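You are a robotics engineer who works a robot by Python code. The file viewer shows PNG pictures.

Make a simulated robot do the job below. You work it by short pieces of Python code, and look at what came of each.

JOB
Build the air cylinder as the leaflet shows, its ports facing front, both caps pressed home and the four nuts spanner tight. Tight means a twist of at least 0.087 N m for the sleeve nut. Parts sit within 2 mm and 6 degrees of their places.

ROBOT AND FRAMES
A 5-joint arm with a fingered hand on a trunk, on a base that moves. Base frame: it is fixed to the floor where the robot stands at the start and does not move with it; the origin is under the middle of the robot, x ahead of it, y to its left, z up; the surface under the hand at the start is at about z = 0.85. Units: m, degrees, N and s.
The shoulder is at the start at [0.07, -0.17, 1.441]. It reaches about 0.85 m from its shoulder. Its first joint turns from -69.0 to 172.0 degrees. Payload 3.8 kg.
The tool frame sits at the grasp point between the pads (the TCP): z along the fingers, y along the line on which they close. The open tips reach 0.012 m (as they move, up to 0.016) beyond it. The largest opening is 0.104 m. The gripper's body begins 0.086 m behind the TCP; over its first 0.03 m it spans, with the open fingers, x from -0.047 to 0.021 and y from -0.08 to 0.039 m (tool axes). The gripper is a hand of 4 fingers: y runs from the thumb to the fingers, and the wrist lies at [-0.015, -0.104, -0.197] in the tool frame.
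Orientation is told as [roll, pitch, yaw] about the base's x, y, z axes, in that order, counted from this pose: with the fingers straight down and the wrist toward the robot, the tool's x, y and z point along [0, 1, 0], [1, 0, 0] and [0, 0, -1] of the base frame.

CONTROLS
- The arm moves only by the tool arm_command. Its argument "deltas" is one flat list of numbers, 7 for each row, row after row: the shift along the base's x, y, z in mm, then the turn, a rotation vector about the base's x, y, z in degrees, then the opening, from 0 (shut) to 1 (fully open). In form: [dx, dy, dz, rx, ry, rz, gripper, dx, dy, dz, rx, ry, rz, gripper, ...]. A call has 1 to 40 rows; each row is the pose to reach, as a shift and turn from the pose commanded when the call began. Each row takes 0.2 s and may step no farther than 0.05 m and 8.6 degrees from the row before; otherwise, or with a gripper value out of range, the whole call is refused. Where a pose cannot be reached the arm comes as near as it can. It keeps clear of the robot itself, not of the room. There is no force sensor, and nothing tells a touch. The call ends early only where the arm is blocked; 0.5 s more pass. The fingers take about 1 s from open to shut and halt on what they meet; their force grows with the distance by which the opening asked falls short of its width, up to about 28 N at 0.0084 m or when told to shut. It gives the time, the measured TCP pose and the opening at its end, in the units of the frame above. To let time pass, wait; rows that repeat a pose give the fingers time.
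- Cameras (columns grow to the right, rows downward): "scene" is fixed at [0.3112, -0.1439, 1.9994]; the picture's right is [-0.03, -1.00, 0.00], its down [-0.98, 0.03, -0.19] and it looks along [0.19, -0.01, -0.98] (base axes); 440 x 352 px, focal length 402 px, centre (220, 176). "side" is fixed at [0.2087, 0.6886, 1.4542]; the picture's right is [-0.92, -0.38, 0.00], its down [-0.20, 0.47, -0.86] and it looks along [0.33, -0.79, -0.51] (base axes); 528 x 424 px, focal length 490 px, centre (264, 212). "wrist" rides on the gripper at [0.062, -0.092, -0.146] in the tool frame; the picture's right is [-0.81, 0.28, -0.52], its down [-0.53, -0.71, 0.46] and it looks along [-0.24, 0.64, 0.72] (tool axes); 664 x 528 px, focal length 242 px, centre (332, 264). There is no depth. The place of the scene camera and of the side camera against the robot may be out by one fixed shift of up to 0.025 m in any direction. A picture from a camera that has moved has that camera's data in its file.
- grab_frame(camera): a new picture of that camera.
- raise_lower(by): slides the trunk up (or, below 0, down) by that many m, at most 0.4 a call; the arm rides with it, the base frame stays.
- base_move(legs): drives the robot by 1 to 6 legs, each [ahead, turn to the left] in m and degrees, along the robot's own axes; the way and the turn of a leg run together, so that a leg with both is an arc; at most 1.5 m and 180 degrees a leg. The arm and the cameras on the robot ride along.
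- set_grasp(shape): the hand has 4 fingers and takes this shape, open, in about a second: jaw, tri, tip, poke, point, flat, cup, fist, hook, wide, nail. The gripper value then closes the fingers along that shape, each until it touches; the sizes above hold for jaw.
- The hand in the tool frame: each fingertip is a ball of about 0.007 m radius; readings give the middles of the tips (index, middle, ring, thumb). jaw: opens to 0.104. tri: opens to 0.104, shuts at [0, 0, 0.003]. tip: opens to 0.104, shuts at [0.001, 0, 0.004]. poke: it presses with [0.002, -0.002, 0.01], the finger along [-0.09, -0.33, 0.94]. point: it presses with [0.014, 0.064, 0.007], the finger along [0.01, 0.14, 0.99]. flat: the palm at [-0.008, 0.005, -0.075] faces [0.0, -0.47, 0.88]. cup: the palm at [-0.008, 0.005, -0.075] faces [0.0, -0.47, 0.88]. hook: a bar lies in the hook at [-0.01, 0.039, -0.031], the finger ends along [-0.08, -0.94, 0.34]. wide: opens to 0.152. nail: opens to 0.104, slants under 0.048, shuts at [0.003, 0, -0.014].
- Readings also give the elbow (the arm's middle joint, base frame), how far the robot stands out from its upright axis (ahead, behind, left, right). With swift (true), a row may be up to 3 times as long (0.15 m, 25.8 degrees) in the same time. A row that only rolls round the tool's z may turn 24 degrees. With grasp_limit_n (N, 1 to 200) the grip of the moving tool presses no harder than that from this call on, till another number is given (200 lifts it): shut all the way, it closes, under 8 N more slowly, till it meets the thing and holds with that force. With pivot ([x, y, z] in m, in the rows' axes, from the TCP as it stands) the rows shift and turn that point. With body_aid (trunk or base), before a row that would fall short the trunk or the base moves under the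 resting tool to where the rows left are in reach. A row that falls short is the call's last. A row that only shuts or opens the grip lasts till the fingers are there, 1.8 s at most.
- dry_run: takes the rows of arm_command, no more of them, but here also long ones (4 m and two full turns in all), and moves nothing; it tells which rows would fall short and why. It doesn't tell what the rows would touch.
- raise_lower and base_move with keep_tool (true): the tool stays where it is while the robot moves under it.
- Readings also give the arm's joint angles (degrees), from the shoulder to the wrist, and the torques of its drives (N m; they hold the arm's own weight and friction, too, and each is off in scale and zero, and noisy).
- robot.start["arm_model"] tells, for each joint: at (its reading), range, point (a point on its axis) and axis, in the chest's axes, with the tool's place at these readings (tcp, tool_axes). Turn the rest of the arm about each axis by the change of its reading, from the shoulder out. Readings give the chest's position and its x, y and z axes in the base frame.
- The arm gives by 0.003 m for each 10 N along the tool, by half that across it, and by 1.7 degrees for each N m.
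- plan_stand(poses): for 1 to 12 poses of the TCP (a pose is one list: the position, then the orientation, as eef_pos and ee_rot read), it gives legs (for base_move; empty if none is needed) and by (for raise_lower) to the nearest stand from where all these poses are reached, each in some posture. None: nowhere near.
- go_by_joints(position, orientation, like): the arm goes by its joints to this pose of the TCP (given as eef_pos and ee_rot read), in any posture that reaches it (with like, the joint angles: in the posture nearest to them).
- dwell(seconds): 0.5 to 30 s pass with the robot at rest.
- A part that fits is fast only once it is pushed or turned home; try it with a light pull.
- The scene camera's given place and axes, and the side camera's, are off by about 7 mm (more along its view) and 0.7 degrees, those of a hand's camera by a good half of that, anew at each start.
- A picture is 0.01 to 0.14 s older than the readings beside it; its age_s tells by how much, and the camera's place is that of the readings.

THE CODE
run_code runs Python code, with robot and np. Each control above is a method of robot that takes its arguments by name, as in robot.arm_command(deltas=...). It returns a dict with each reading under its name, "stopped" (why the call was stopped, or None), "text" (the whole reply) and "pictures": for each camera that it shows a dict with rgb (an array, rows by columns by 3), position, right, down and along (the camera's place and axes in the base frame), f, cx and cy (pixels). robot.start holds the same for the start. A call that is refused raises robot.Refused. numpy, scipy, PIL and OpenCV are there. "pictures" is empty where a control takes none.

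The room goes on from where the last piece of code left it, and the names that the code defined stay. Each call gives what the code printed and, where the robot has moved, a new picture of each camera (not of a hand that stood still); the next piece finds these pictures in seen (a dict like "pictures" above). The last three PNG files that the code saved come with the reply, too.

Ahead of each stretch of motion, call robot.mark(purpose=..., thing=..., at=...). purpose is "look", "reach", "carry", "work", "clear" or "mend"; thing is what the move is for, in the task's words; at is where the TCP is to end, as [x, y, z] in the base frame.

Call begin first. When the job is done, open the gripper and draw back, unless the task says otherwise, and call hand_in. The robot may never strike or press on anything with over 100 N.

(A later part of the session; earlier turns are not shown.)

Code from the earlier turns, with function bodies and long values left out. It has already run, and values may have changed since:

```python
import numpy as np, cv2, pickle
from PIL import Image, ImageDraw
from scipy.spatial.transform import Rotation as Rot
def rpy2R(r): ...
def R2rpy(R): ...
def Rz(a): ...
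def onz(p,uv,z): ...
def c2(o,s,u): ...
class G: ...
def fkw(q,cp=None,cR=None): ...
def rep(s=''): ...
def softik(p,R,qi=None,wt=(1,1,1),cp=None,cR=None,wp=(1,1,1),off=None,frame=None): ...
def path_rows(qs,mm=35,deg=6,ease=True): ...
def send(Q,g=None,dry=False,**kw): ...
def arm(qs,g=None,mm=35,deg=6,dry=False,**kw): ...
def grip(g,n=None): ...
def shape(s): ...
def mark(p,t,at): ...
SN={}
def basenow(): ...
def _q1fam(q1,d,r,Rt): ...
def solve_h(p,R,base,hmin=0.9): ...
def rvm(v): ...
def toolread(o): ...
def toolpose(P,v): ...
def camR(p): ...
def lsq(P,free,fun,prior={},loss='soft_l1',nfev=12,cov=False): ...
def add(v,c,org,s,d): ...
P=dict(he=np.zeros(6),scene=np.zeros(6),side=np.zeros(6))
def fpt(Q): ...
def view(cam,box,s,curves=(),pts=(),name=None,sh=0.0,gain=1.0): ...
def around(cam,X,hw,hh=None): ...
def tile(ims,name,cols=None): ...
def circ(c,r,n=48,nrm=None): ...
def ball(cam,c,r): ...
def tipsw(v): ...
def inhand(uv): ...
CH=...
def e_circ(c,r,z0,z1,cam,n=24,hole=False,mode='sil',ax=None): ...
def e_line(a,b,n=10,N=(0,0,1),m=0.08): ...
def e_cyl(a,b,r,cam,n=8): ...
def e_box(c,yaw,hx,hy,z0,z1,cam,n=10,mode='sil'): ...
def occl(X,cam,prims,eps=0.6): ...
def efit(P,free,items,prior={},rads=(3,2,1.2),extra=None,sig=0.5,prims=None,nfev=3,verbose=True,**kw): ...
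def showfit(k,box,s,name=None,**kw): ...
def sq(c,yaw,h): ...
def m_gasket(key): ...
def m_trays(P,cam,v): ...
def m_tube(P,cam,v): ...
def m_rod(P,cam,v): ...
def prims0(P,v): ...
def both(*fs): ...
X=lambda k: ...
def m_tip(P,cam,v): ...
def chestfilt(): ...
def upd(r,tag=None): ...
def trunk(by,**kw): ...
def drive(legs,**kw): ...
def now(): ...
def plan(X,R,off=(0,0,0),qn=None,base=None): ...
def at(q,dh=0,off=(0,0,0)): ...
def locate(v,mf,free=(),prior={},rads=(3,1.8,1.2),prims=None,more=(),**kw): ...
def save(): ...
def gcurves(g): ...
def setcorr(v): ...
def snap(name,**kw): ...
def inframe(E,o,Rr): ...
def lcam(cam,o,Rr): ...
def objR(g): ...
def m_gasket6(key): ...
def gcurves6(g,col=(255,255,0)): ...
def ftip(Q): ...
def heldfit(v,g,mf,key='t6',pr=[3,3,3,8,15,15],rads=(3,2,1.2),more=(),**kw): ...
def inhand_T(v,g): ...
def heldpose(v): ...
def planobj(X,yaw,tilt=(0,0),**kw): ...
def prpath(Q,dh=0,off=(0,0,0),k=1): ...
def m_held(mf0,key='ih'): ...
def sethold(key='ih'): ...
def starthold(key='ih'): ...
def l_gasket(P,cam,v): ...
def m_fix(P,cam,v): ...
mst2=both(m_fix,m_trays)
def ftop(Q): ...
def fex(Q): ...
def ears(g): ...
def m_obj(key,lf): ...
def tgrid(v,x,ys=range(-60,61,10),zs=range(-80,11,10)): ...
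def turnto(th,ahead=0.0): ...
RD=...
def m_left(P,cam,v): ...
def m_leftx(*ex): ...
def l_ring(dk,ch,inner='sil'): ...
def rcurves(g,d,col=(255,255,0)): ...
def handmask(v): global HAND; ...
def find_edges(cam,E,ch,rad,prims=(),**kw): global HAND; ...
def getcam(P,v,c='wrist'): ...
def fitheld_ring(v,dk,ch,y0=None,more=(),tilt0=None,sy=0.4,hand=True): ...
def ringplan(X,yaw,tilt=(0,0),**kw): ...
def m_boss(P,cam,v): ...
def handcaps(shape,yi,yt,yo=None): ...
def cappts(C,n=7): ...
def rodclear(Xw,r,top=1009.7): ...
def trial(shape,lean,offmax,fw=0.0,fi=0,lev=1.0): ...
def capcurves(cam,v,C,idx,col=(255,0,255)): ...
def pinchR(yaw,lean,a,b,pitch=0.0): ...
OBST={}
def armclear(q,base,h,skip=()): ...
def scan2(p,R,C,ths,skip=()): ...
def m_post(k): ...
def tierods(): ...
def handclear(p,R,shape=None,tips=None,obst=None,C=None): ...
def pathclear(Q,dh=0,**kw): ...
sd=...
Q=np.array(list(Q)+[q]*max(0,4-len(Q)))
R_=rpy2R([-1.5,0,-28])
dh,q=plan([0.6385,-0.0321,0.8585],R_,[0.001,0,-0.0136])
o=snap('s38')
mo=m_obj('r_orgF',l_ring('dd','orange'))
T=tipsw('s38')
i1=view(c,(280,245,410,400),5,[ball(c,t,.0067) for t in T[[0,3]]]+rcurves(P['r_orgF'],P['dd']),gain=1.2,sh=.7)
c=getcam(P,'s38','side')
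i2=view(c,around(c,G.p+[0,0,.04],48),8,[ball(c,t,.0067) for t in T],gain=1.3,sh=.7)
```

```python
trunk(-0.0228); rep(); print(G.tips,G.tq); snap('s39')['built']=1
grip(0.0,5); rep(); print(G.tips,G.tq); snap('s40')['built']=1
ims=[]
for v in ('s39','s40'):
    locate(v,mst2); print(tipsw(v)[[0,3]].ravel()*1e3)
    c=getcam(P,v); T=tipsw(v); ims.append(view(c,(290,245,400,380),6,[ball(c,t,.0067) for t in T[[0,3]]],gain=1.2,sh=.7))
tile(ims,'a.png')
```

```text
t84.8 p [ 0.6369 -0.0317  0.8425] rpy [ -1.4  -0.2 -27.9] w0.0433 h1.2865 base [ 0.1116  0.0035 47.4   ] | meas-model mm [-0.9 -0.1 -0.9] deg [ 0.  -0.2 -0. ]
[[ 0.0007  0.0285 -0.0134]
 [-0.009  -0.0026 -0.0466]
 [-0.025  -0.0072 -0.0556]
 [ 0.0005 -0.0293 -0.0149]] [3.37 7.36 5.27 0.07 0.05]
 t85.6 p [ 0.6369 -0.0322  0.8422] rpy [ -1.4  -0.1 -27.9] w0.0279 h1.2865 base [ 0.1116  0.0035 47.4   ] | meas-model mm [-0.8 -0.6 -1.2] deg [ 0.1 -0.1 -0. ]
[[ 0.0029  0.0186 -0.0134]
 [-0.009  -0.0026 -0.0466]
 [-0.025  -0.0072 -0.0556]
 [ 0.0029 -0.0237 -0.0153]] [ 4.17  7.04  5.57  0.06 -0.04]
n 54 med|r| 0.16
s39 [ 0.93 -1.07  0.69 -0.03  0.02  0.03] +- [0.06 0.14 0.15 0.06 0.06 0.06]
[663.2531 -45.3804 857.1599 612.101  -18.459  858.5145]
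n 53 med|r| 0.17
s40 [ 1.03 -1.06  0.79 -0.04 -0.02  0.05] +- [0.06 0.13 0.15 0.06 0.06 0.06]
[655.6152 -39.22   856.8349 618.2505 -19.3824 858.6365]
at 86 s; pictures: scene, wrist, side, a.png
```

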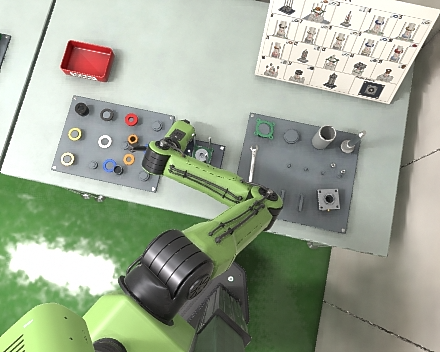

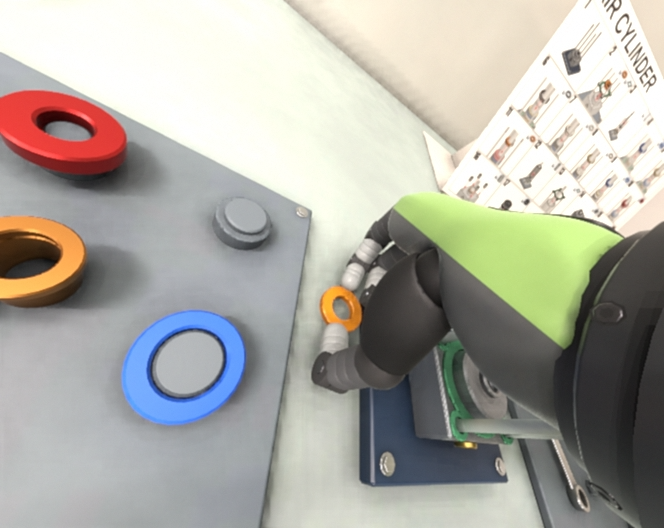

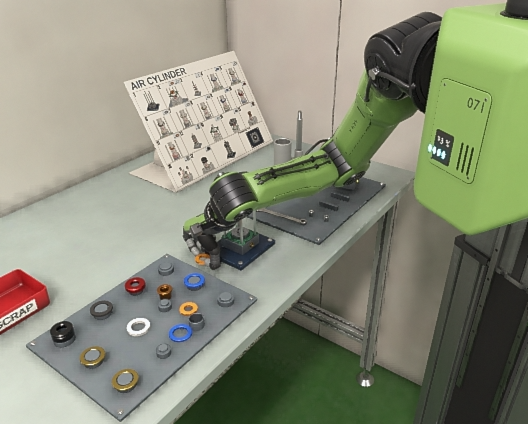

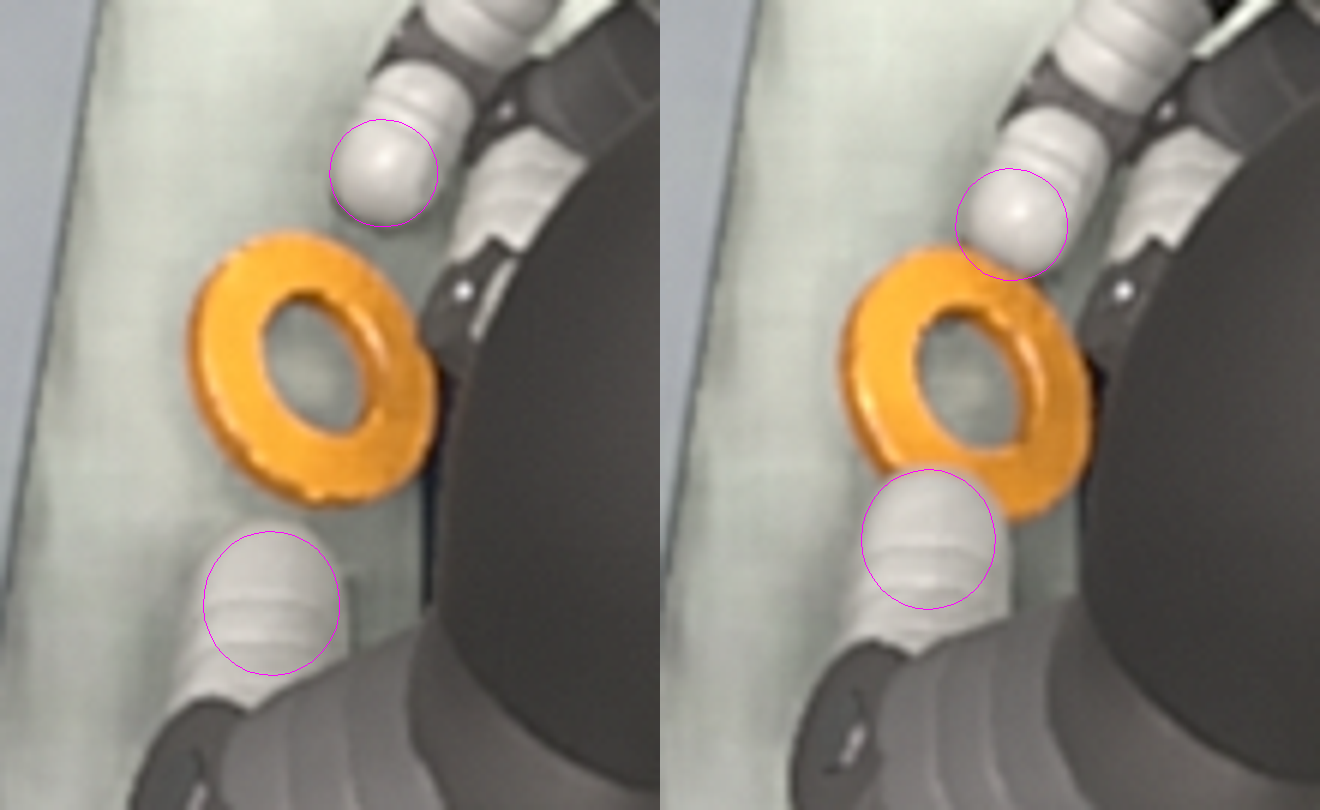

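```python
mark('mend','orange bumper',(0.5305,0.0754,0.862))
trunk(0.035); rep(); print(G.tips); snap('s41')['built']=1
v='s41'; locate(v,mst2); setcorr(v)
G.ho,G.hR=np.array([1.5,-2,-10.])*1e-3,G.R.T@np.eye(3); starthold(); fitheld_ring(v,'d_org',None,y0=-2,sy=1,hand=False)
c=getcam(P,v); T=tipsw(v); view(c,(300,255,390,370),7,[ball(c,t,.0067) for t in T[[0,3]]]+rcurves(heldpose(v),P['d_org']),gain=1.2,sh=.7,name='a.png')
```

```text
t86.7 p [ 0.6394 -0.0328  0.877 ] rpy [ -1.5   0.  -27.9] w0.0240 h1.3215 base [ 0.1116  0.0035 47.4   ] | meas-model mm [ 1.6 -1.1 -1.4] deg [ 0.   0.1 -0. ]
[[ 0.0029  0.0186 -0.0134]
 [-0.0092 -0.003  -0.0554]
 [-0.0244 -0.007  -0.0631]
 [ 0.0031 -0.0207 -0.0147]]
n 74 med|r| 0.19
s41 [-1.04 -0.67  0.34 -0.08 -0.08  0.02] +- [0.06 0.13 0.17 0.06 0.06 0.05]
corr mm [-0.06 -1.94 -0.98] deg [-0.05 -0.05 -0.05]
n 49 med|r| 0.13
ih [ 1.6  -2.02 -8.84 -2.14 -3.49 -7.35] +- [0.51 0.72 1.08 0.97 1.06 4.3 ] pose [636.8 -31.1 886.2   7.4  -4.1  -0.5]
at 87 s; pictures: scene, wrist, side, a.png
```

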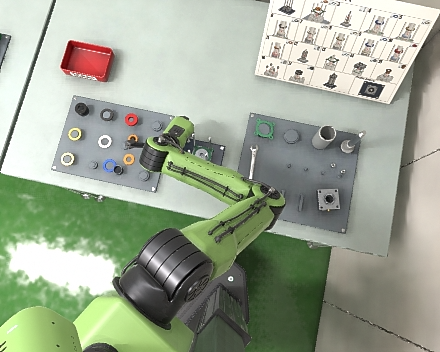

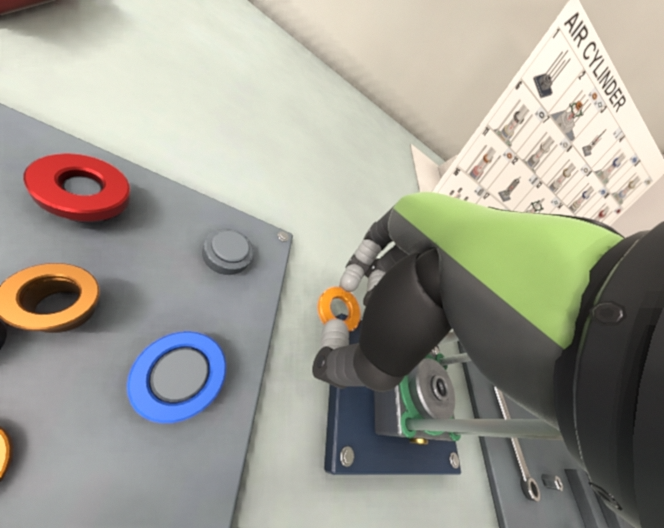

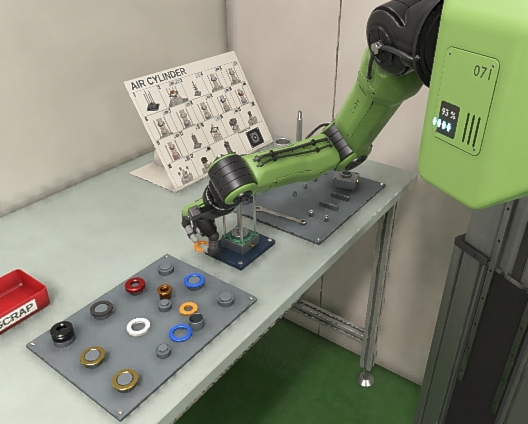

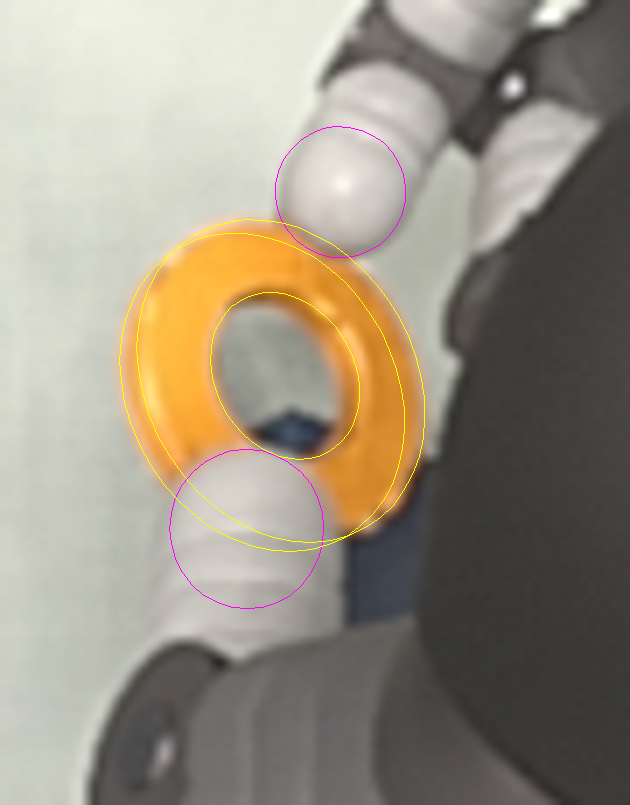

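```python
lib20=r'''
def lowclear(p,R,C,skip=()):
    """clearance of hand capsules to low things: boxes, posts, parts"""
    X,r=cappts(C); X=p*1e3+X@R.T; out=[]
    f=P['fx']
    for nm,(x,y,yaw,hx,hy,zt) in dict(block=(*f,29,29,890),plate=(*f,50,60,864),ltray=(*P['lt'],859.5),rtray=(*P['rt'],859.5),table=(800,-100,-14.1,382,600,852)).items():
        if nm in skip: continue
        L=np.abs((X[:,:2]-[x,y])@Rz(yaw)[:2,:2])-[hx,hy]; d=np.sqrt((np.maximum(L,0)**2).sum(1)+np.maximum(X[:,2]-zt,0)**2)-r; out.append((round(float(d.min()),1),nm,int(d.argmin())//7))
    for nm,(x,y,rr,zt) in LOW.items():
        if nm in skip: continue
        d=np.hypot(np.maximum(np.hypot(X[:,0]-x,X[:,1]-y)-rr,0),np.maximum(X[:,2]-zt,0))-r; out.append((round(float(d.min()),1),nm,int(d.argmin())//7))
    return sorted(out)[:2]
'''
exec(lib20); open('lib20.py','w').write(lib20)
S0=getcam(P,'s0','scene'); sp=lambda u,z:1e3*onz(S0,c2((40,85),7,u),z)[:2]
LOW=dict(postA=(530.5,75.4,15.5,871),postB=(*sp((820,286),.871),15.5,871),postC=(*sp((598,421),.871),12,871),postD=(*sp((372,560),.871),12,871),cup=(*sp((546,594),.876),14,877),bush=(*sp((650,379),.88),15.5,882),black=(*sp((288,166),.885),19,888))
for k in RD:
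    if k!='orgL': LOW[k]=(*P['r_'+k][:2],19,P['r_'+k][2]+3)
print({k:np.round(v).tolist() for k,v in LOW.items()})
Ct=handcaps('tri',19.8,-21.9,21.1); TM,TT=Ct[3][0],Ct[9][0]
for ln in (60,65):
  for yaw in (0,6,12,18,24):
    R_=pinchR(yaw,ln,TM,TT); p_=np.array([0.5305,0.0754,0.8732])-R_@((TM+TT)/2e3)
    print(ln,yaw,scan2(p_,R_,G.cp[:2],[basenow()[2]]),handclear(p_,R_,C=Ct)[0],lowclear(p_,R_,Ct,['postA']))
for yaw in (30,40,50):
    try: print(yaw,ringplan([530.5,75.4,873.2],yaw))
    except Exception as e: print(yaw,e)
```

```text
{'postA': [530.0, 75.0, 16.0, 871.0], 'postB': [680.0, 35.0, 16.0, 871.0], 'postC': [624.0, 129.0, 12.0, 871.0], 'postD': [567.0, 223.0, 12.0, 871.0], 'cup': [549.0, 148.0, 14.0, 877.0], 'bush': [639.0, 105.0, 16.0, 882.0], 'black': [736.0, 259.0, 19.0, 888.0], 'orgT': [582.0, 120.0, 19.0, 865.0], 'blueT': [565.0, 177.0, 19.0, 865.0], 'blueP': [606.0, 56.0, 19.0, 874.0], 'white': [639.0, 192.0, 19.0, 867.0], 'brassA': [662.0, 280.0, 19.0, 872.0], 'brassB': [587.0, 299.0, 19.0, 872.0], 'dark': [719.0, 186.0, 19.0, 874.0], 'red': [700.0, 112.0, 19.0, 876.0]}
60 0 47:h1.46 m38 21/wrist/table (39.5, 1, 13) [(5.0, 'ltray', 7), (12.5, 'table', 7)]
60 6 47:h1.39 m30 21/wrist/table (35.2, 1, 14) [(5.0, 'ltray', 7), (12.5, 'table', 7)]
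60 12 47:h1.34 m26 9/wrist/cage (24.6, 1, 16) [(5.0, 'ltray', 7), (11.9, 'blueP', 5)]
60 18 47:h1.31 m24 -7/wrist/cage (9.4, 1, 16) [(5.0, 'ltray', 7), (9.4, 'blueP', 8)]
60 24 47:h1.29 m22 -22/wrist/cage (-7.8, 2, 16) [(4.4, 'blueP', 8), (5.0, 'ltray', 7)]
65 0 47:h1.45 m39 9/wrist/table (38.1, 1, 13) [(1.5, 'ltray', 7), (9.0, 'table', 7)]
65 6 47:h1.38 m31 9/wrist/table (33.9, 1, 14) [(1.5, 'ltray', 7), (9.0, 'table', 7)]
65 12 47:h1.34 m27 7/wrist/cage (24.0, 1, 16) [(1.5, 'ltray', 7), (9.0, 'table', 7)]
65 18 47:h1.31 m25 -9/wrist/cage (7.3, 2, 16) [(1.5, 'ltray', 7), (7.2, 'block', 16)]
65 24 47:h1.28 m23 -25/wrist/cage (-10.3, 2, 16) [(-5.3, 'block', 16), (1.5, 'ltray', 7)]
30 (np.float64(0.14762546499597096), array([-22.1243,  14.2871, 100.3155, -45.0071,  26.9887]))
40 no IK
50 no IK
at 87 s; pictures: none, as the robot has not moved
```

```python
for yaw in (0,10,15,20,25):
    try: dh,q=ringplan([530.5,75.4,873.2],yaw); print(yaw,round(G.hc+dh,3),q.round(0),armclear(q,basenow(),G.hc+dh))
    except Exception as e: print(yaw,e)
```

```text
0 no IK
10 no IK
15 1.249 [-17.  24. 142. -96.  46.] (28, 'upper', 'table')
20 1.298 [-22.  23. 135. -83.  42.] (84, 'upper', 'table')
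25 1.359 [-25.  20. 124. -68.  36.] (82, 'wrist', 'cage')
at 87 s; pictures: none, as the robot has not moved
```

```python
dh,q=ringplan([530.5,75.4,873.2],23); print(dh,q); up=0.065
Q=path_rows([q]); c1,c2_=pathclear(Q,up); prpath(Q,up,G.ho,3); assert c1>5
trunk(up); arm(q); trunk(dh-up+0.012); rep(); snap('s42')['built']=1
v='s42'; locate(v,both(mst2,m_leftx())); setcorr(v); fitheld_ring(v,'d_org',None,y0=-2,sy=.7,hand=False,more=[(v,'side')])
x,y,z,r,r2,z2=P['postA']*1e-3; ims=[]
for cn,hw in (('wrist',45),('side',22)):
    c=getcam(P,v,cn); ims.append(view(c,around(c,[x,y,z+.008],hw),330/hw,[circ([x,y,z],.0115),circ([x,y,z2],r2)]+rcurves(heldpose(v),P['d_org']),sh=.7))
tile(ims,'a.png')
```

```text
0.010390016058838158 [-23.8803  21.1494 128.8729 -73.8672  38.6735]
hand (17.4, 0, 13) low 903.6 arm (47, 'wrist', 'cage')
[632. -26. 948.] [ -2.   1. -26.]
[595.  10. 932.] [-1.  5. -9.]
[557.  48. 925.] [ 1.  5. 10.]
[530.  75. 928.] [ 2.  2. 23.]
 t92.1 p [0.5327 0.0767 0.8776] rpy [ 2.1  2.1 23. ] w0.0245 h1.3439 base [ 0.1116  0.0035 47.4   ] | meas-model mm [ 0.2 -0.   0.4] deg [ 0.2 -0.  -0.1]
n 400 med|r| 0.19
s42 [ 0.34  0.27  0.26 -0.02  0.05 -0.03] +- [0.05 0.09 0.1  0.02 0.04 0.02]
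corr mm [0.33 0.33 0.31] deg [ 0.2   0.05 -0.08]
n 102 med|r| 0.19
ih [ 1.32 -1.89 -9.09 -2.18 -4.11 -2.59] +- [0.16 0.18 0.27 0.84 0.84 2.41] pose [531.   77.4 886.7  53.5  -0.4  -0.2]
at 92 s; pictures: scene, wrist, side, a.png
```

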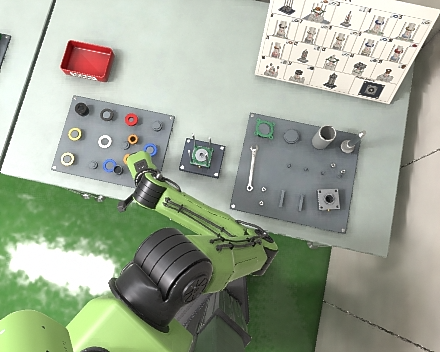

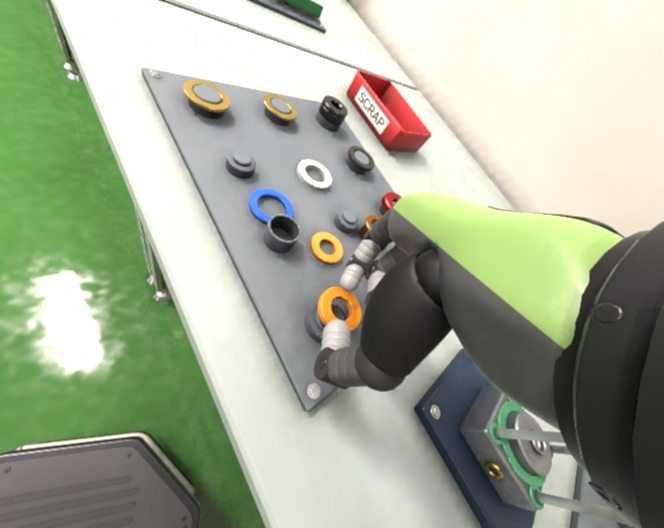

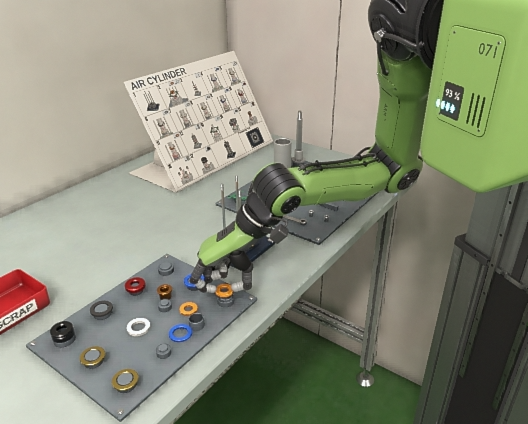

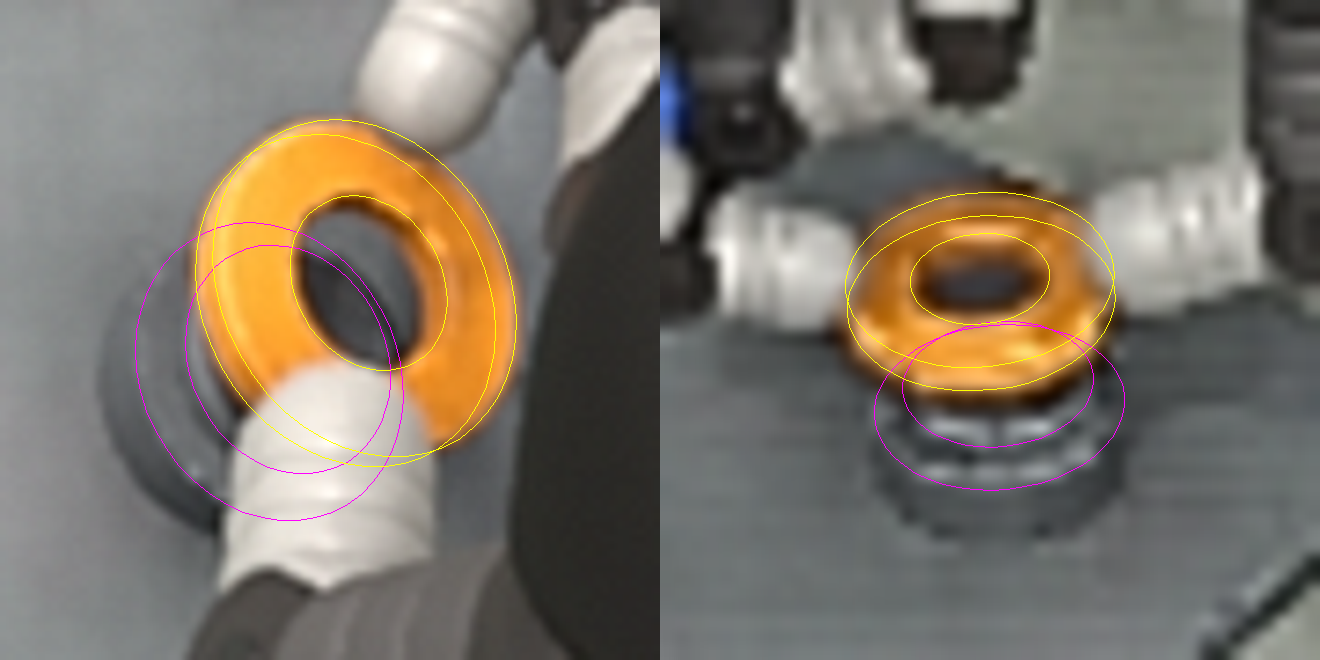

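```python
dh,q=ringplan([530.5,75.2,874.2],23); print(dh,q-G.q); assert -0.02<dh<-0.006
send(np.array([q])); trunk(dh); grip(0.40); rep(); snap('s43')['built']=1
mark('mend','orange bumper',(0.5305,0.0754,0.93))
trunk(0.085); rep(); snap('s44')['built']=1
for v in ('s43','s44'): locate(v,both(mst2,m_leftx()))
P['r_orgF']=np.array([530.5,75.2,874.,0,0]); mo=m_obj('r_orgF',l_ring('d_org',None))
sd=efit(P,['r_orgF'],[('s43','wrist',mo),('s44','wrist',mo),('s44','side',mo)],rads=(2,1.5,1.2),prims=prims0); print(P['r_orgF'],sd)
ims=[]
for v,cn,hw in (('s43','wrist',40),('s44','wrist',30),('s44','side',20)):
    c=getcam(P,v,cn); ims.append(view(c,around(c,P['r_orgF'][:3]*1e-3,hw),220/hw,rcurves(P['r_orgF'],P['d_org']),sh=.7))
tile(ims,'a.png')
```

```text
-0.001582896042015669 [-0.7986 -0.1056 -1.8213  2.755   0.3216]
Traceback (most recent call last):
  File "code77", line 2, in <module>
    dh,q=ringplan([530.5,75.2,874.2],23); print(dh,q-G.q); assert -0.02<dh<-0.006
                                                                  ^^^^^^^^^^^^^^^
AssertionError
at 92 s; pictures: none, as the robot has not moved
```

```python
lib21=r'''
def nudge(X,off=None,R=None,wt=(3,3,0.3),wz=0.15):
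    """joint target that brings tool point off to world X (mm), the trunk staying; returns q and the trunk move left"""
    off=G.ho if off is None else np.array(off); R=now()[1] if R is None else R; X=np.array(X)*1e-3; cur=at(G.q,0,off)
    q=softik(np.r_[X[:2],cur[2]]-G.dp,G.dR.T@R,wt=wt,wp=(10,10,wz),off=off); a=at(q,0,off)
    print('nudge: turn',np.round(np.degrees(Rot.from_matrix(G.dR@fkw(q)[1]@R.T).as_rotvec()),2),'dz %.1f'%((a[2]-cur[2])*1e3),'miss',np.round((a[:2]-X[:2])*1e3,2))
    return X[2]-a[2],q
def levelR(tilt=(0,0)):
    """present tool orientation, turned least so the held axis is upright"""
    R=now()[1]; n=R@G.hR[:,2]; t=rvm(np.array([*tilt,0.]))[:,2]; a=np.cross(n,t); s=np.linalg.norm(a)
    return rvm(a/(s+1e-12)*np.degrees(np.arctan2(s,n@t)))@R
'''
exec(lib21); open('lib21.py','w').write(lib21)
dh,q=nudge([530.5,75.2,874.2]); print(dh,q-G.q); assert -0.02<dh<-0.006
send(np.array([q])); trunk(dh); grip(0.40); rep(); snap('s43')['built']=1
mark('mend','orange bumper',(0.5305,0.0754,0.93))
trunk(0.085); rep(); snap('s44')['built']=1
for v in ('s43','s44'): locate(v,both(mst2,m_leftx()))
P['r_orgF']=np.array([530.5,75.2,874.,0,0]); mo=m_obj('r_orgF',l_ring('d_org',None))
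sd=efit(P,['r_orgF'],[('s43','wrist',mo),('s44','wrist',mo),('s44','side',mo)],rads=(2,1.5,1.2),prims=prims0); print(P['r_orgF'],sd)
ims=[]
for v,cn,hw in (('s43','wrist',40),('s44','wrist',30),('s44','side',20)):
    c=getcam(P,v,cn); ims.append(view(c,around(c,P['r_orgF'][:3]*1e-3,hw),220/hw,rcurves(P['r_orgF'],P['d_org']),sh=.7))
tile(ims,'a.png')
```

```text
nudge: turn [-0.   -0.   -0.17] dz -0.1 miss [ 0.01 -0.03]
-0.012481707783831175 [-0.4156  0.363   0.1776  0.1529  0.5242]
 t94.8 p [0.5327 0.0743 0.8649] rpy [ 2.1  2.1 23. ] w0.0416 h1.3314 base [ 0.1116  0.0035 47.4   ] | meas-model mm [ 0.8 -0.1  0.2] deg [ 0.2 -0.   0.1]
 t96.4 p [0.5322 0.0747 0.9483] rpy [ 2.1  2.2 23. ] w0.0416 h1.4164 base [ 0.1116  0.0035 47.4   ] | meas-model mm [ 0.4  0.4 -1.4] deg [0.2 0.1 0.1]
n 378 med|r| 0.21
s43 [-0.13 -0.2  -0.22 -0.03  0.06 -0.02] +- [0.07 0.09 0.1  0.03 0.04 0.03]
n 517 med|r| 0.21
s44 [ 0.35 -0.49 -0.73 -0.02  0.03 -0.03] +- [0.06 0.1  0.1  0.02 0.04 0.02]
n 140 med|r| 0.22
[530.896   74.8412 875.351   -0.4446  -0.2364] {'r_orgF': array([0.1666, 0.0781, 0.2524, 0.8638, 0.678 ])}
at 96 s; pictures: scene, wrist, side, a.png
```

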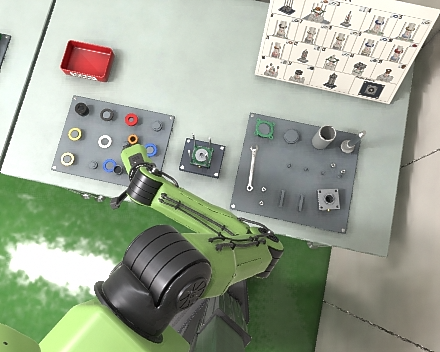

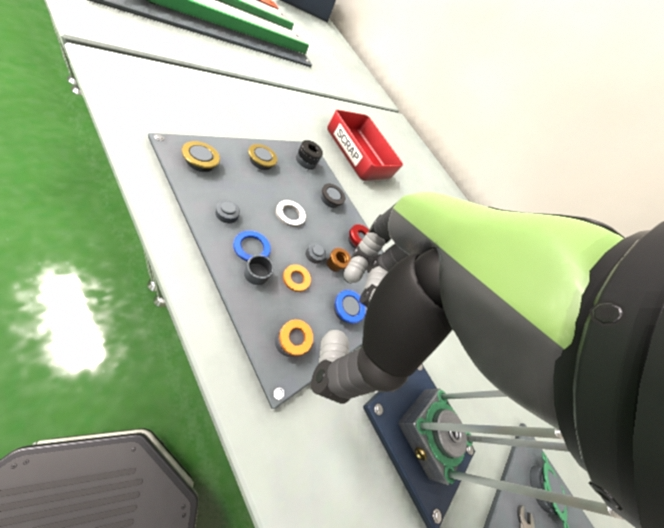

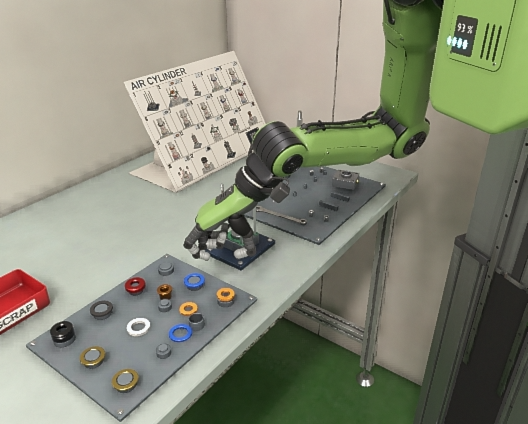

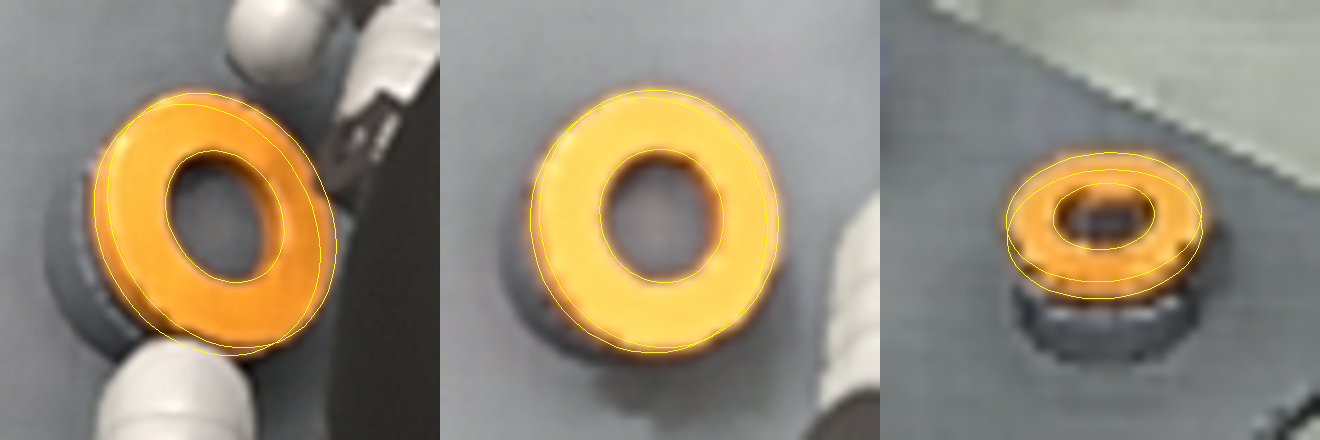

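```python
setcorr('s44')
TM,TT=np.array([-9.1,21.0,3.9]),np.array([0.1,-21.9,2.9]); PM=(TM+TT)/2e3; Ct=handcaps('tri',19.8,-21.9,21.0)
yaw=7; Rp=pinchR(yaw,63,TM,TT); fwd=Rz(yaw)@[0,1,0]; Xp=np.array([530.9,74.9,874.8])-3.5*fwd
dh,q=plan(Xp*1e-3,Rp,PM); print(dh,q,R2rpy(Rp)); Q=path_rows([q]); Co=handcaps('tri',31,-32)
pathclear(Q,C=Co); prpath(Q,0,PM,3); print(min(lowclear(at(x),G.dR@fkw(x)[1],Co)[0] for x in Q), lowclear(at(q,dh),Rp,Co,['postA']),armclear(q,basenow(),G.hc+dh))
```

```text
corr mm [ 0.38  0.44 -1.86] deg [0.18 0.06 0.1 ]
-0.033756233894780996 [-35.9111  27.6012  91.3602  22.5009  86.2973] [ 62.423  -11.3584  11.4075]
hand (29.6, 1, 14) low 887.7 arm (19, 'wrist', 'cage')
[538.  75. 939.] [ 4.  1. 22.]
[558.  98. 912.] [19. -7. 18.]
[560. 102. 899.] [ 37. -11.  14.]
[543.  85. 903.] [ 55. -12.  12.]
(17.2, 'postA', 9) [(4.5, 'ltray', 7), (9.7, 'blueP', 4)] (17, 'wrist', 'table')
at 96 s; pictures: none, as the robot has not moved
```

```python
mark('reach','orange bumper',at(q,dh))
shape('tri'); arm(q,0.42); rep(); print(G.tips); snap('s45')['built']=1
v='s45'; locate(v,both(mst2,m_leftx(),m_obj('r_orgF',l_ring('d_org',None)))); setcorr(v); T=tipsw(v); print(T*1e3)
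ims=[]
for cn,hw in (('wrist',60),('side',30)):
    c=getcam(P,v,cn); ims.append(view(c,around(c,(T[1]+T[3])/2-[0,0,.01],hw),330/hw,[ball(c,t,.0067) for t in T[[0,1,3]]]+rcurves(P['r_orgF'],P['d_org']),sh=.7))
tile(ims,'a.png')
```

```text
t100.4 p [0.5305 0.0695 0.9153] rpy [ 62.2 -11.3  11.3] w0.0422 h1.4164 base [ 0.1116  0.0035 47.4   ] | meas-model mm [ 0.1 -0.4 -0.7] deg [-0.   0.1 -0. ]
[[ 0.0094  0.0288  0.0036]
 [-0.0097  0.0279  0.0045]
 [-0.0249 -0.008  -0.0545]
 [ 0.     -0.0282  0.0034]]
n 284 med|r| 0.22
s45 [ 0.71 -0.07  0.5   0.02 -0.07 -0.05] +- [0.12 0.08 0.2  0.05 0.06 0.04]
corr mm [ 0.64 -0.06 -0.36] deg [ 0.01 -0.05 -0.13]
[[555.9663  82.4586 927.8135]
 [560.0448  75.0068 910.6593]
 [534.3303   9.467  917.3038]
 [503.65    67.4397 908.4527]]
at 100 s; pictures: scene, wrist, side, a.png
```

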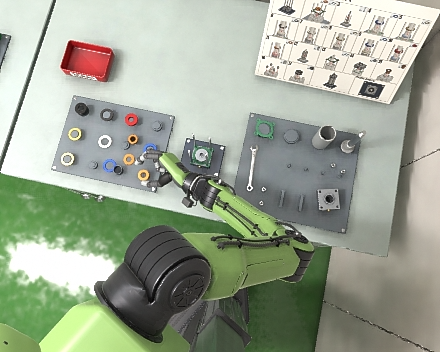

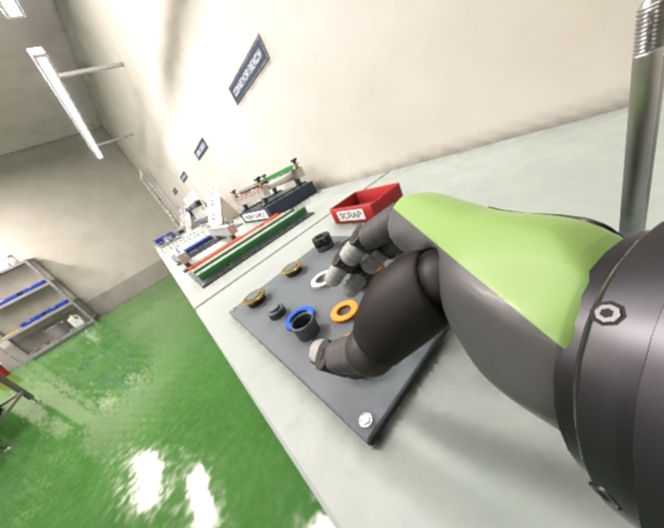

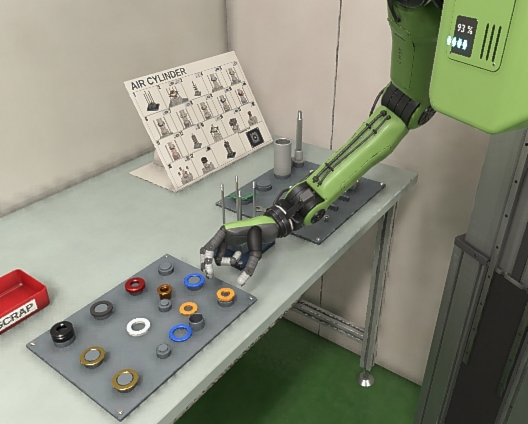

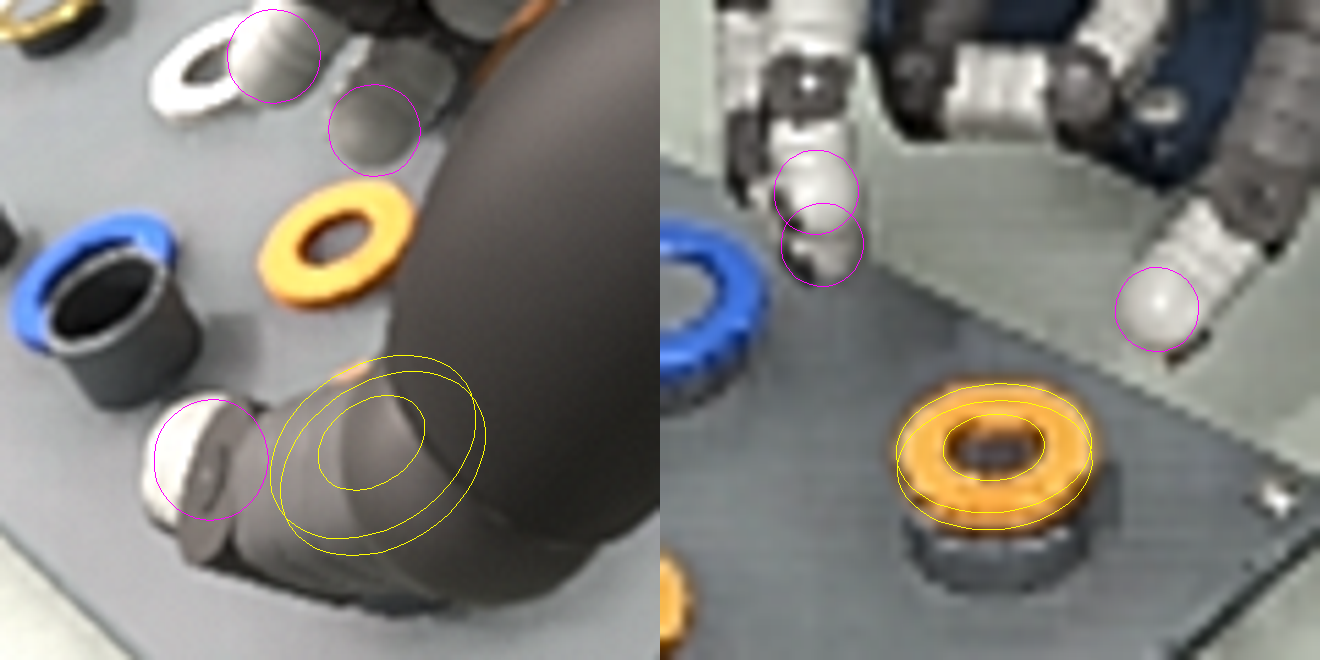

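```python
print({k:(np.round(v,2).tolist() if np.ndim(v) else round(v,2)) for k,v in P.items() if not k.startswith('v_')})
print('LOW',LOW);print('OBST',OBST);print(G.left)
print('Rp',R2rpy(Rp),'Xp',Xp,'PM',PM,'TM',TM,'TT',TT)
print(G.r['text'] if 'text' in G.r else G.r)
print(CH)
v='s45'
Image.fromarray(SN[v]['wrist']['rgb']).resize((1328,1056),Image.BICUBIC).save('a.png')
Image.fromarray(SN[v]['side']['rgb']).resize((1056,848),Image.BICUBIC).save('b.png')
Image.fromarray(SN[v]['scene']['rgb']).resize((1320,1056),Image.BICUBIC).save('c.png')
```

```text
{'he': [-0.38, 4.08, 7.38, -0.56, 0.25, 0.24], 'scene': [-9.23, -1.62, 15.56, 0.29, 0.11, -0.04], 'side': [-8.2, -8.8, 0.85, 0.05, -0.51, -0.15], 'x_blueP': [603.73, 54.55, 874.07], 'x_boss': [578.08, -95.19, 897.94], 'x_brassA': [659.83, 276.44, 872.29], 'x_bush': [637.27, 103.37, 879.64], 'x_capBL': [462.66, -428.69, 889.29], 'x_capBR': [464.27, -474.2, 887.95], 'x_capFL': [418.76, -429.58, 888.07], 'x_capFR': [420.54, -475.12, 886.55], 'x_fxBL': [630.39, -57.99, 864.97], 'x_fxBR': [605.91, -156.36, 865.07], 'x_fxFL': [551.14, -38.45, 865.21], 'x_fxFR': [526.8, -136.15, 865.25], 'x_g1BL': [684.06, -263.0, 871.11], 'x_g1BR': [673.54, -307.82, 870.63], 'x_g1FL': [639.42, -252.65, 871.95], 'x_g1FR': [627.78, -296.87, 872.67], 'x_g2BL': [663.27, -345.92, 871.86], 'x_g2BR': [650.36, -389.71, 872.65], 'x_g2FL': [618.26, -334.82, 872.34], 'x_g2FR': [607.35, -378.43, 871.89], 'x_lfBL': [839.05, -264.86, 856.93], 'x_lfBR': [728.82, -668.39, 856.62], 'x_lfTL': [981.78, -303.06, 1116.58], 'x_lfTR': [871.73, -704.75, 1116.83], 'x_ltBL': [776.84, 285.04, 860.88], 'x_ltBR': [704.42, -6.56, 860.89], 'x_ltFL': [563.32, 338.75, 860.84], 'x_ltFR': [490.76, 47.15, 860.84], 'x_nutA': [438.6, -263.6, 872.42], 'x_nutB': [477.89, -272.09, 872.4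], 'x_nutC': [541.46, -478.13, 871.26], 'x_nutD': [522.45, -504.54, 871.36], 'x_red': [697.38, 109.76, 877.48], 'x_rod': [595.41, -521.24, 1018.34], 'x_rtBL': [705.88, -250.27, 860.86], 'x_rtBR': [626.11, -562.02, 860.83], 'x_rtFL': [433.16, -182.39, 860.89], 'x_rtFR': [355.07, -493.08, 860.86], 'x_spR': [484.01, -231.53, 868.04], 'x_tBL': [605.6, -81.69, 1010.42], 'x_tBR': [593.82, -123.67, 1011.0], 'x_tFL': [562.33, -69.93, 1010.3], 'x_tFR': [550.68, -113.72, 1010.79], 'x_tube': [612.51, -443.75, 959.66], 'x_white': [636.22, 189.64, 865.63], 'g1': [655.58, -281.3, 872.5, -14.25], 'g2': [636.74, -362.3, 870.22, -14.16], 'gd': [26.69, 20.14, 6.5, 3.54, 22.48, 0.67], 'fx': [580.27, -95.8, -14.08], 'fr': [22.41, 2.71, 1009.72], 'fb': [49.6, 59.76, 861.34, 28.0, 885.3], 'fs': [18.11, 894.64], 'zT': 851.72, 'zt': 857.08, 'rt': [531.25, -372.66, -14.16, 149.83, 170.4], 'lt': [636.39, 167.53, -14.19, 119.76, 159.71], 'tube': [615.96, -444.77, 23.42, 19.86, 957.42], 'rod': [596.45, -522.47, 7.82, 1018.3], 'rtip': 6.5, 't6': [579.94, -96.25, 890.33, -13.87, -2.97, -2.11], 'g1o': [657.47, -279.91, 870.34, -14.09], 'ih': [1.32, -1.89, -9.09, -2.18, -4.11, -2.59], 'r_orgT': [582.24, 120.48, 862.31], 'd_orgT': [15.97, 7.64, 1.4], 'r_orgL': [589.73, 233.97, 866.64, -11.08, 21.9], 'd_orgL': [13.52, 5.82, 4.85], 'r_blueT': [565.27, 177.16, 861.63], 'd_blueT': [18.85, 12.39, 1.59], 'r_blueP': [606.29, 56.39, 871.17], 'd_blueP': [18.96, 12.48, 1.64], 'r_white': [638.7, 192.09, 864.04], 'd_white': [19.08, 12.38, 1.64], 'r_brassA': [662.39, 279.8, 868.71], 'd_brassA': [18.57, 12.64, 2.62], 'r_brassB': [586.57, 298.64, 868.89], 'd_brassB': [19.08, 12.44, 2.11], 'r_dark': [719.36, 185.96, 870.64], 'd_dark': [19.5, 10.82, 3.07], 'r_red': [700.3, 111.71, 873.46], 'd_red': [17.57, 8.16, 5.51],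 'd_org': [16.0, 8.3, 3.6], 'd_blue': [19.41, 12.24, 3.6], 'd_brass': [19.19, 10.66, 4.58], 't5': [590.55, 236.24, 884.52, -12.31, 19.75], 'boss': [580.1, -95.96, 899.83, 5.19], 'r_orgF': [530.9, 74.84, 875.35, -0.44, -0.24], 'postA': [530.55, 75.39, 870.88, 10.17, 15.14, 867.35], 'dd': [15.9, 8.0, 0.2]}
LOW {'postA': (530.5, 75.4, 15.5, 871), 'postB': (np.float64(679.8547302621631), np.float64(35.47676367703056), 15.5, 871), 'postC': (np.float64(623.5859977737616), np.float64(129.0932513564785), 12, 871), 'postD': (np.float64(566.6607056541462), np.float64(222.66725574510906), 12, 871), 'cup': (np.float64(548.724476151879), np.float64(148.4723665423504), 14, 877), 'bush': (np.float64(638.5502990509442), np.float64(105.37078582299061), 15.5, 882), 'black': (np.float64(735.7267117377252), np.float64(258.6577479280915), 19, 888), 'orgT': (np.float64(582.2426263450378), np.float64(120.4804851083205), 19, np.float64(865.3074328239127)), 'blueT': (np.float64(565.2676124982703), np.float64(177.15616302776945), 19, np.float64(864.6280835925008)), 'blueP': (np.float64(606.2904179845088), np.float64(56.39057638735933), 19, np.float64(874.1699280633579)), 'white': (np.float64(638.6981529034097), np.float64(192.0928629882761), 19, np.float64(867.0444779159159)), 'brassA': (np.float64(662.3938007629772), np.float64(279.8030293813121), 19, np.float64(871.707475599332)), 'brassB': (np.float64(586.5694688969756), np.float64(298.64328615785445), 19, np.float64(871.8880704244293)), 'dark': (np.float64(719.3629085771221), np.float64(185.95761626501607), 19, np.float64(873.6362642044327)), 'red': (np.float64(700.2951018000945), np.float64(111.7081271600279), 19, np.float64(876.4558756869571))}
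OBST {'rod': (596.5, -522.5, 8, 1019), 'tube': (616, -445, 24, 958), 'cage': (580, -96, 35, 1010)}
{'white', 'orgT', 'brassB', 'dark', 'red', 'brassA', 'blueT', 'blueP'}
Rp [ 62.423  -11.3584  11.4075] Xp [531.3265  71.4261 874.8   ] PM [-0.0045 -0.0004  0.0034] TM [-9.1 21.   3.9] TT [  0.1 -21.9   2.9]
time: 100.4
eef_pos: [0.5305, 0.0695, 0.9153]
ee_rot: [62.2, -11.3, 11.3]
width: 0.0422
shape: tri
fingertips: [[0.0094, 0.0288, 0.0036], [-0.0097, 0.0279, 0.0045], [-0.0249, -0.008, -0.0545], [0.0, -0.0282, 0.0034]]
joint angles: [-35.9, 27.5, 0.0, 91.2, 0.0, 22.6, 86.1]
joint torques: [-3.3, 5.84, 1.17, 6.57, 0.02, 0.74, -0.09]
elbow: [0.2947, -0.2847, 1.1551]
joints allow a turn about the tool's z of: [0.0, 0.0]
trunk travel left (down, up): [-0.869, 0.071]
robot x, y, heading: [0.1116, 0.0035, 47.4]
stands out: [0.376, 0.272, 0.309, 0.397]
chest position: [0.1107, -0.0013, 1.4161]
chest axes: [[0.682, 0.7314, 0.0], [-0.7314, 0.682, 0.0002], [0.0001, -0.0001, 1.0]]
{'green': (-0.7, 1, -0.3), 'blue': (-0.8, -0.2, 1), 'orange': (1, 0, -1), 'red': (1, -0.6, -0.4), 'lum': (0.33, 0.34, 0.33), 'dark': (-0.33, -0.34, -0.33), 'yellow': (0.5, 0.5, -1), 'noblue': (0.25, 0, -1)}
at 100 s; pictures: a.png, b.png, c.png
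```

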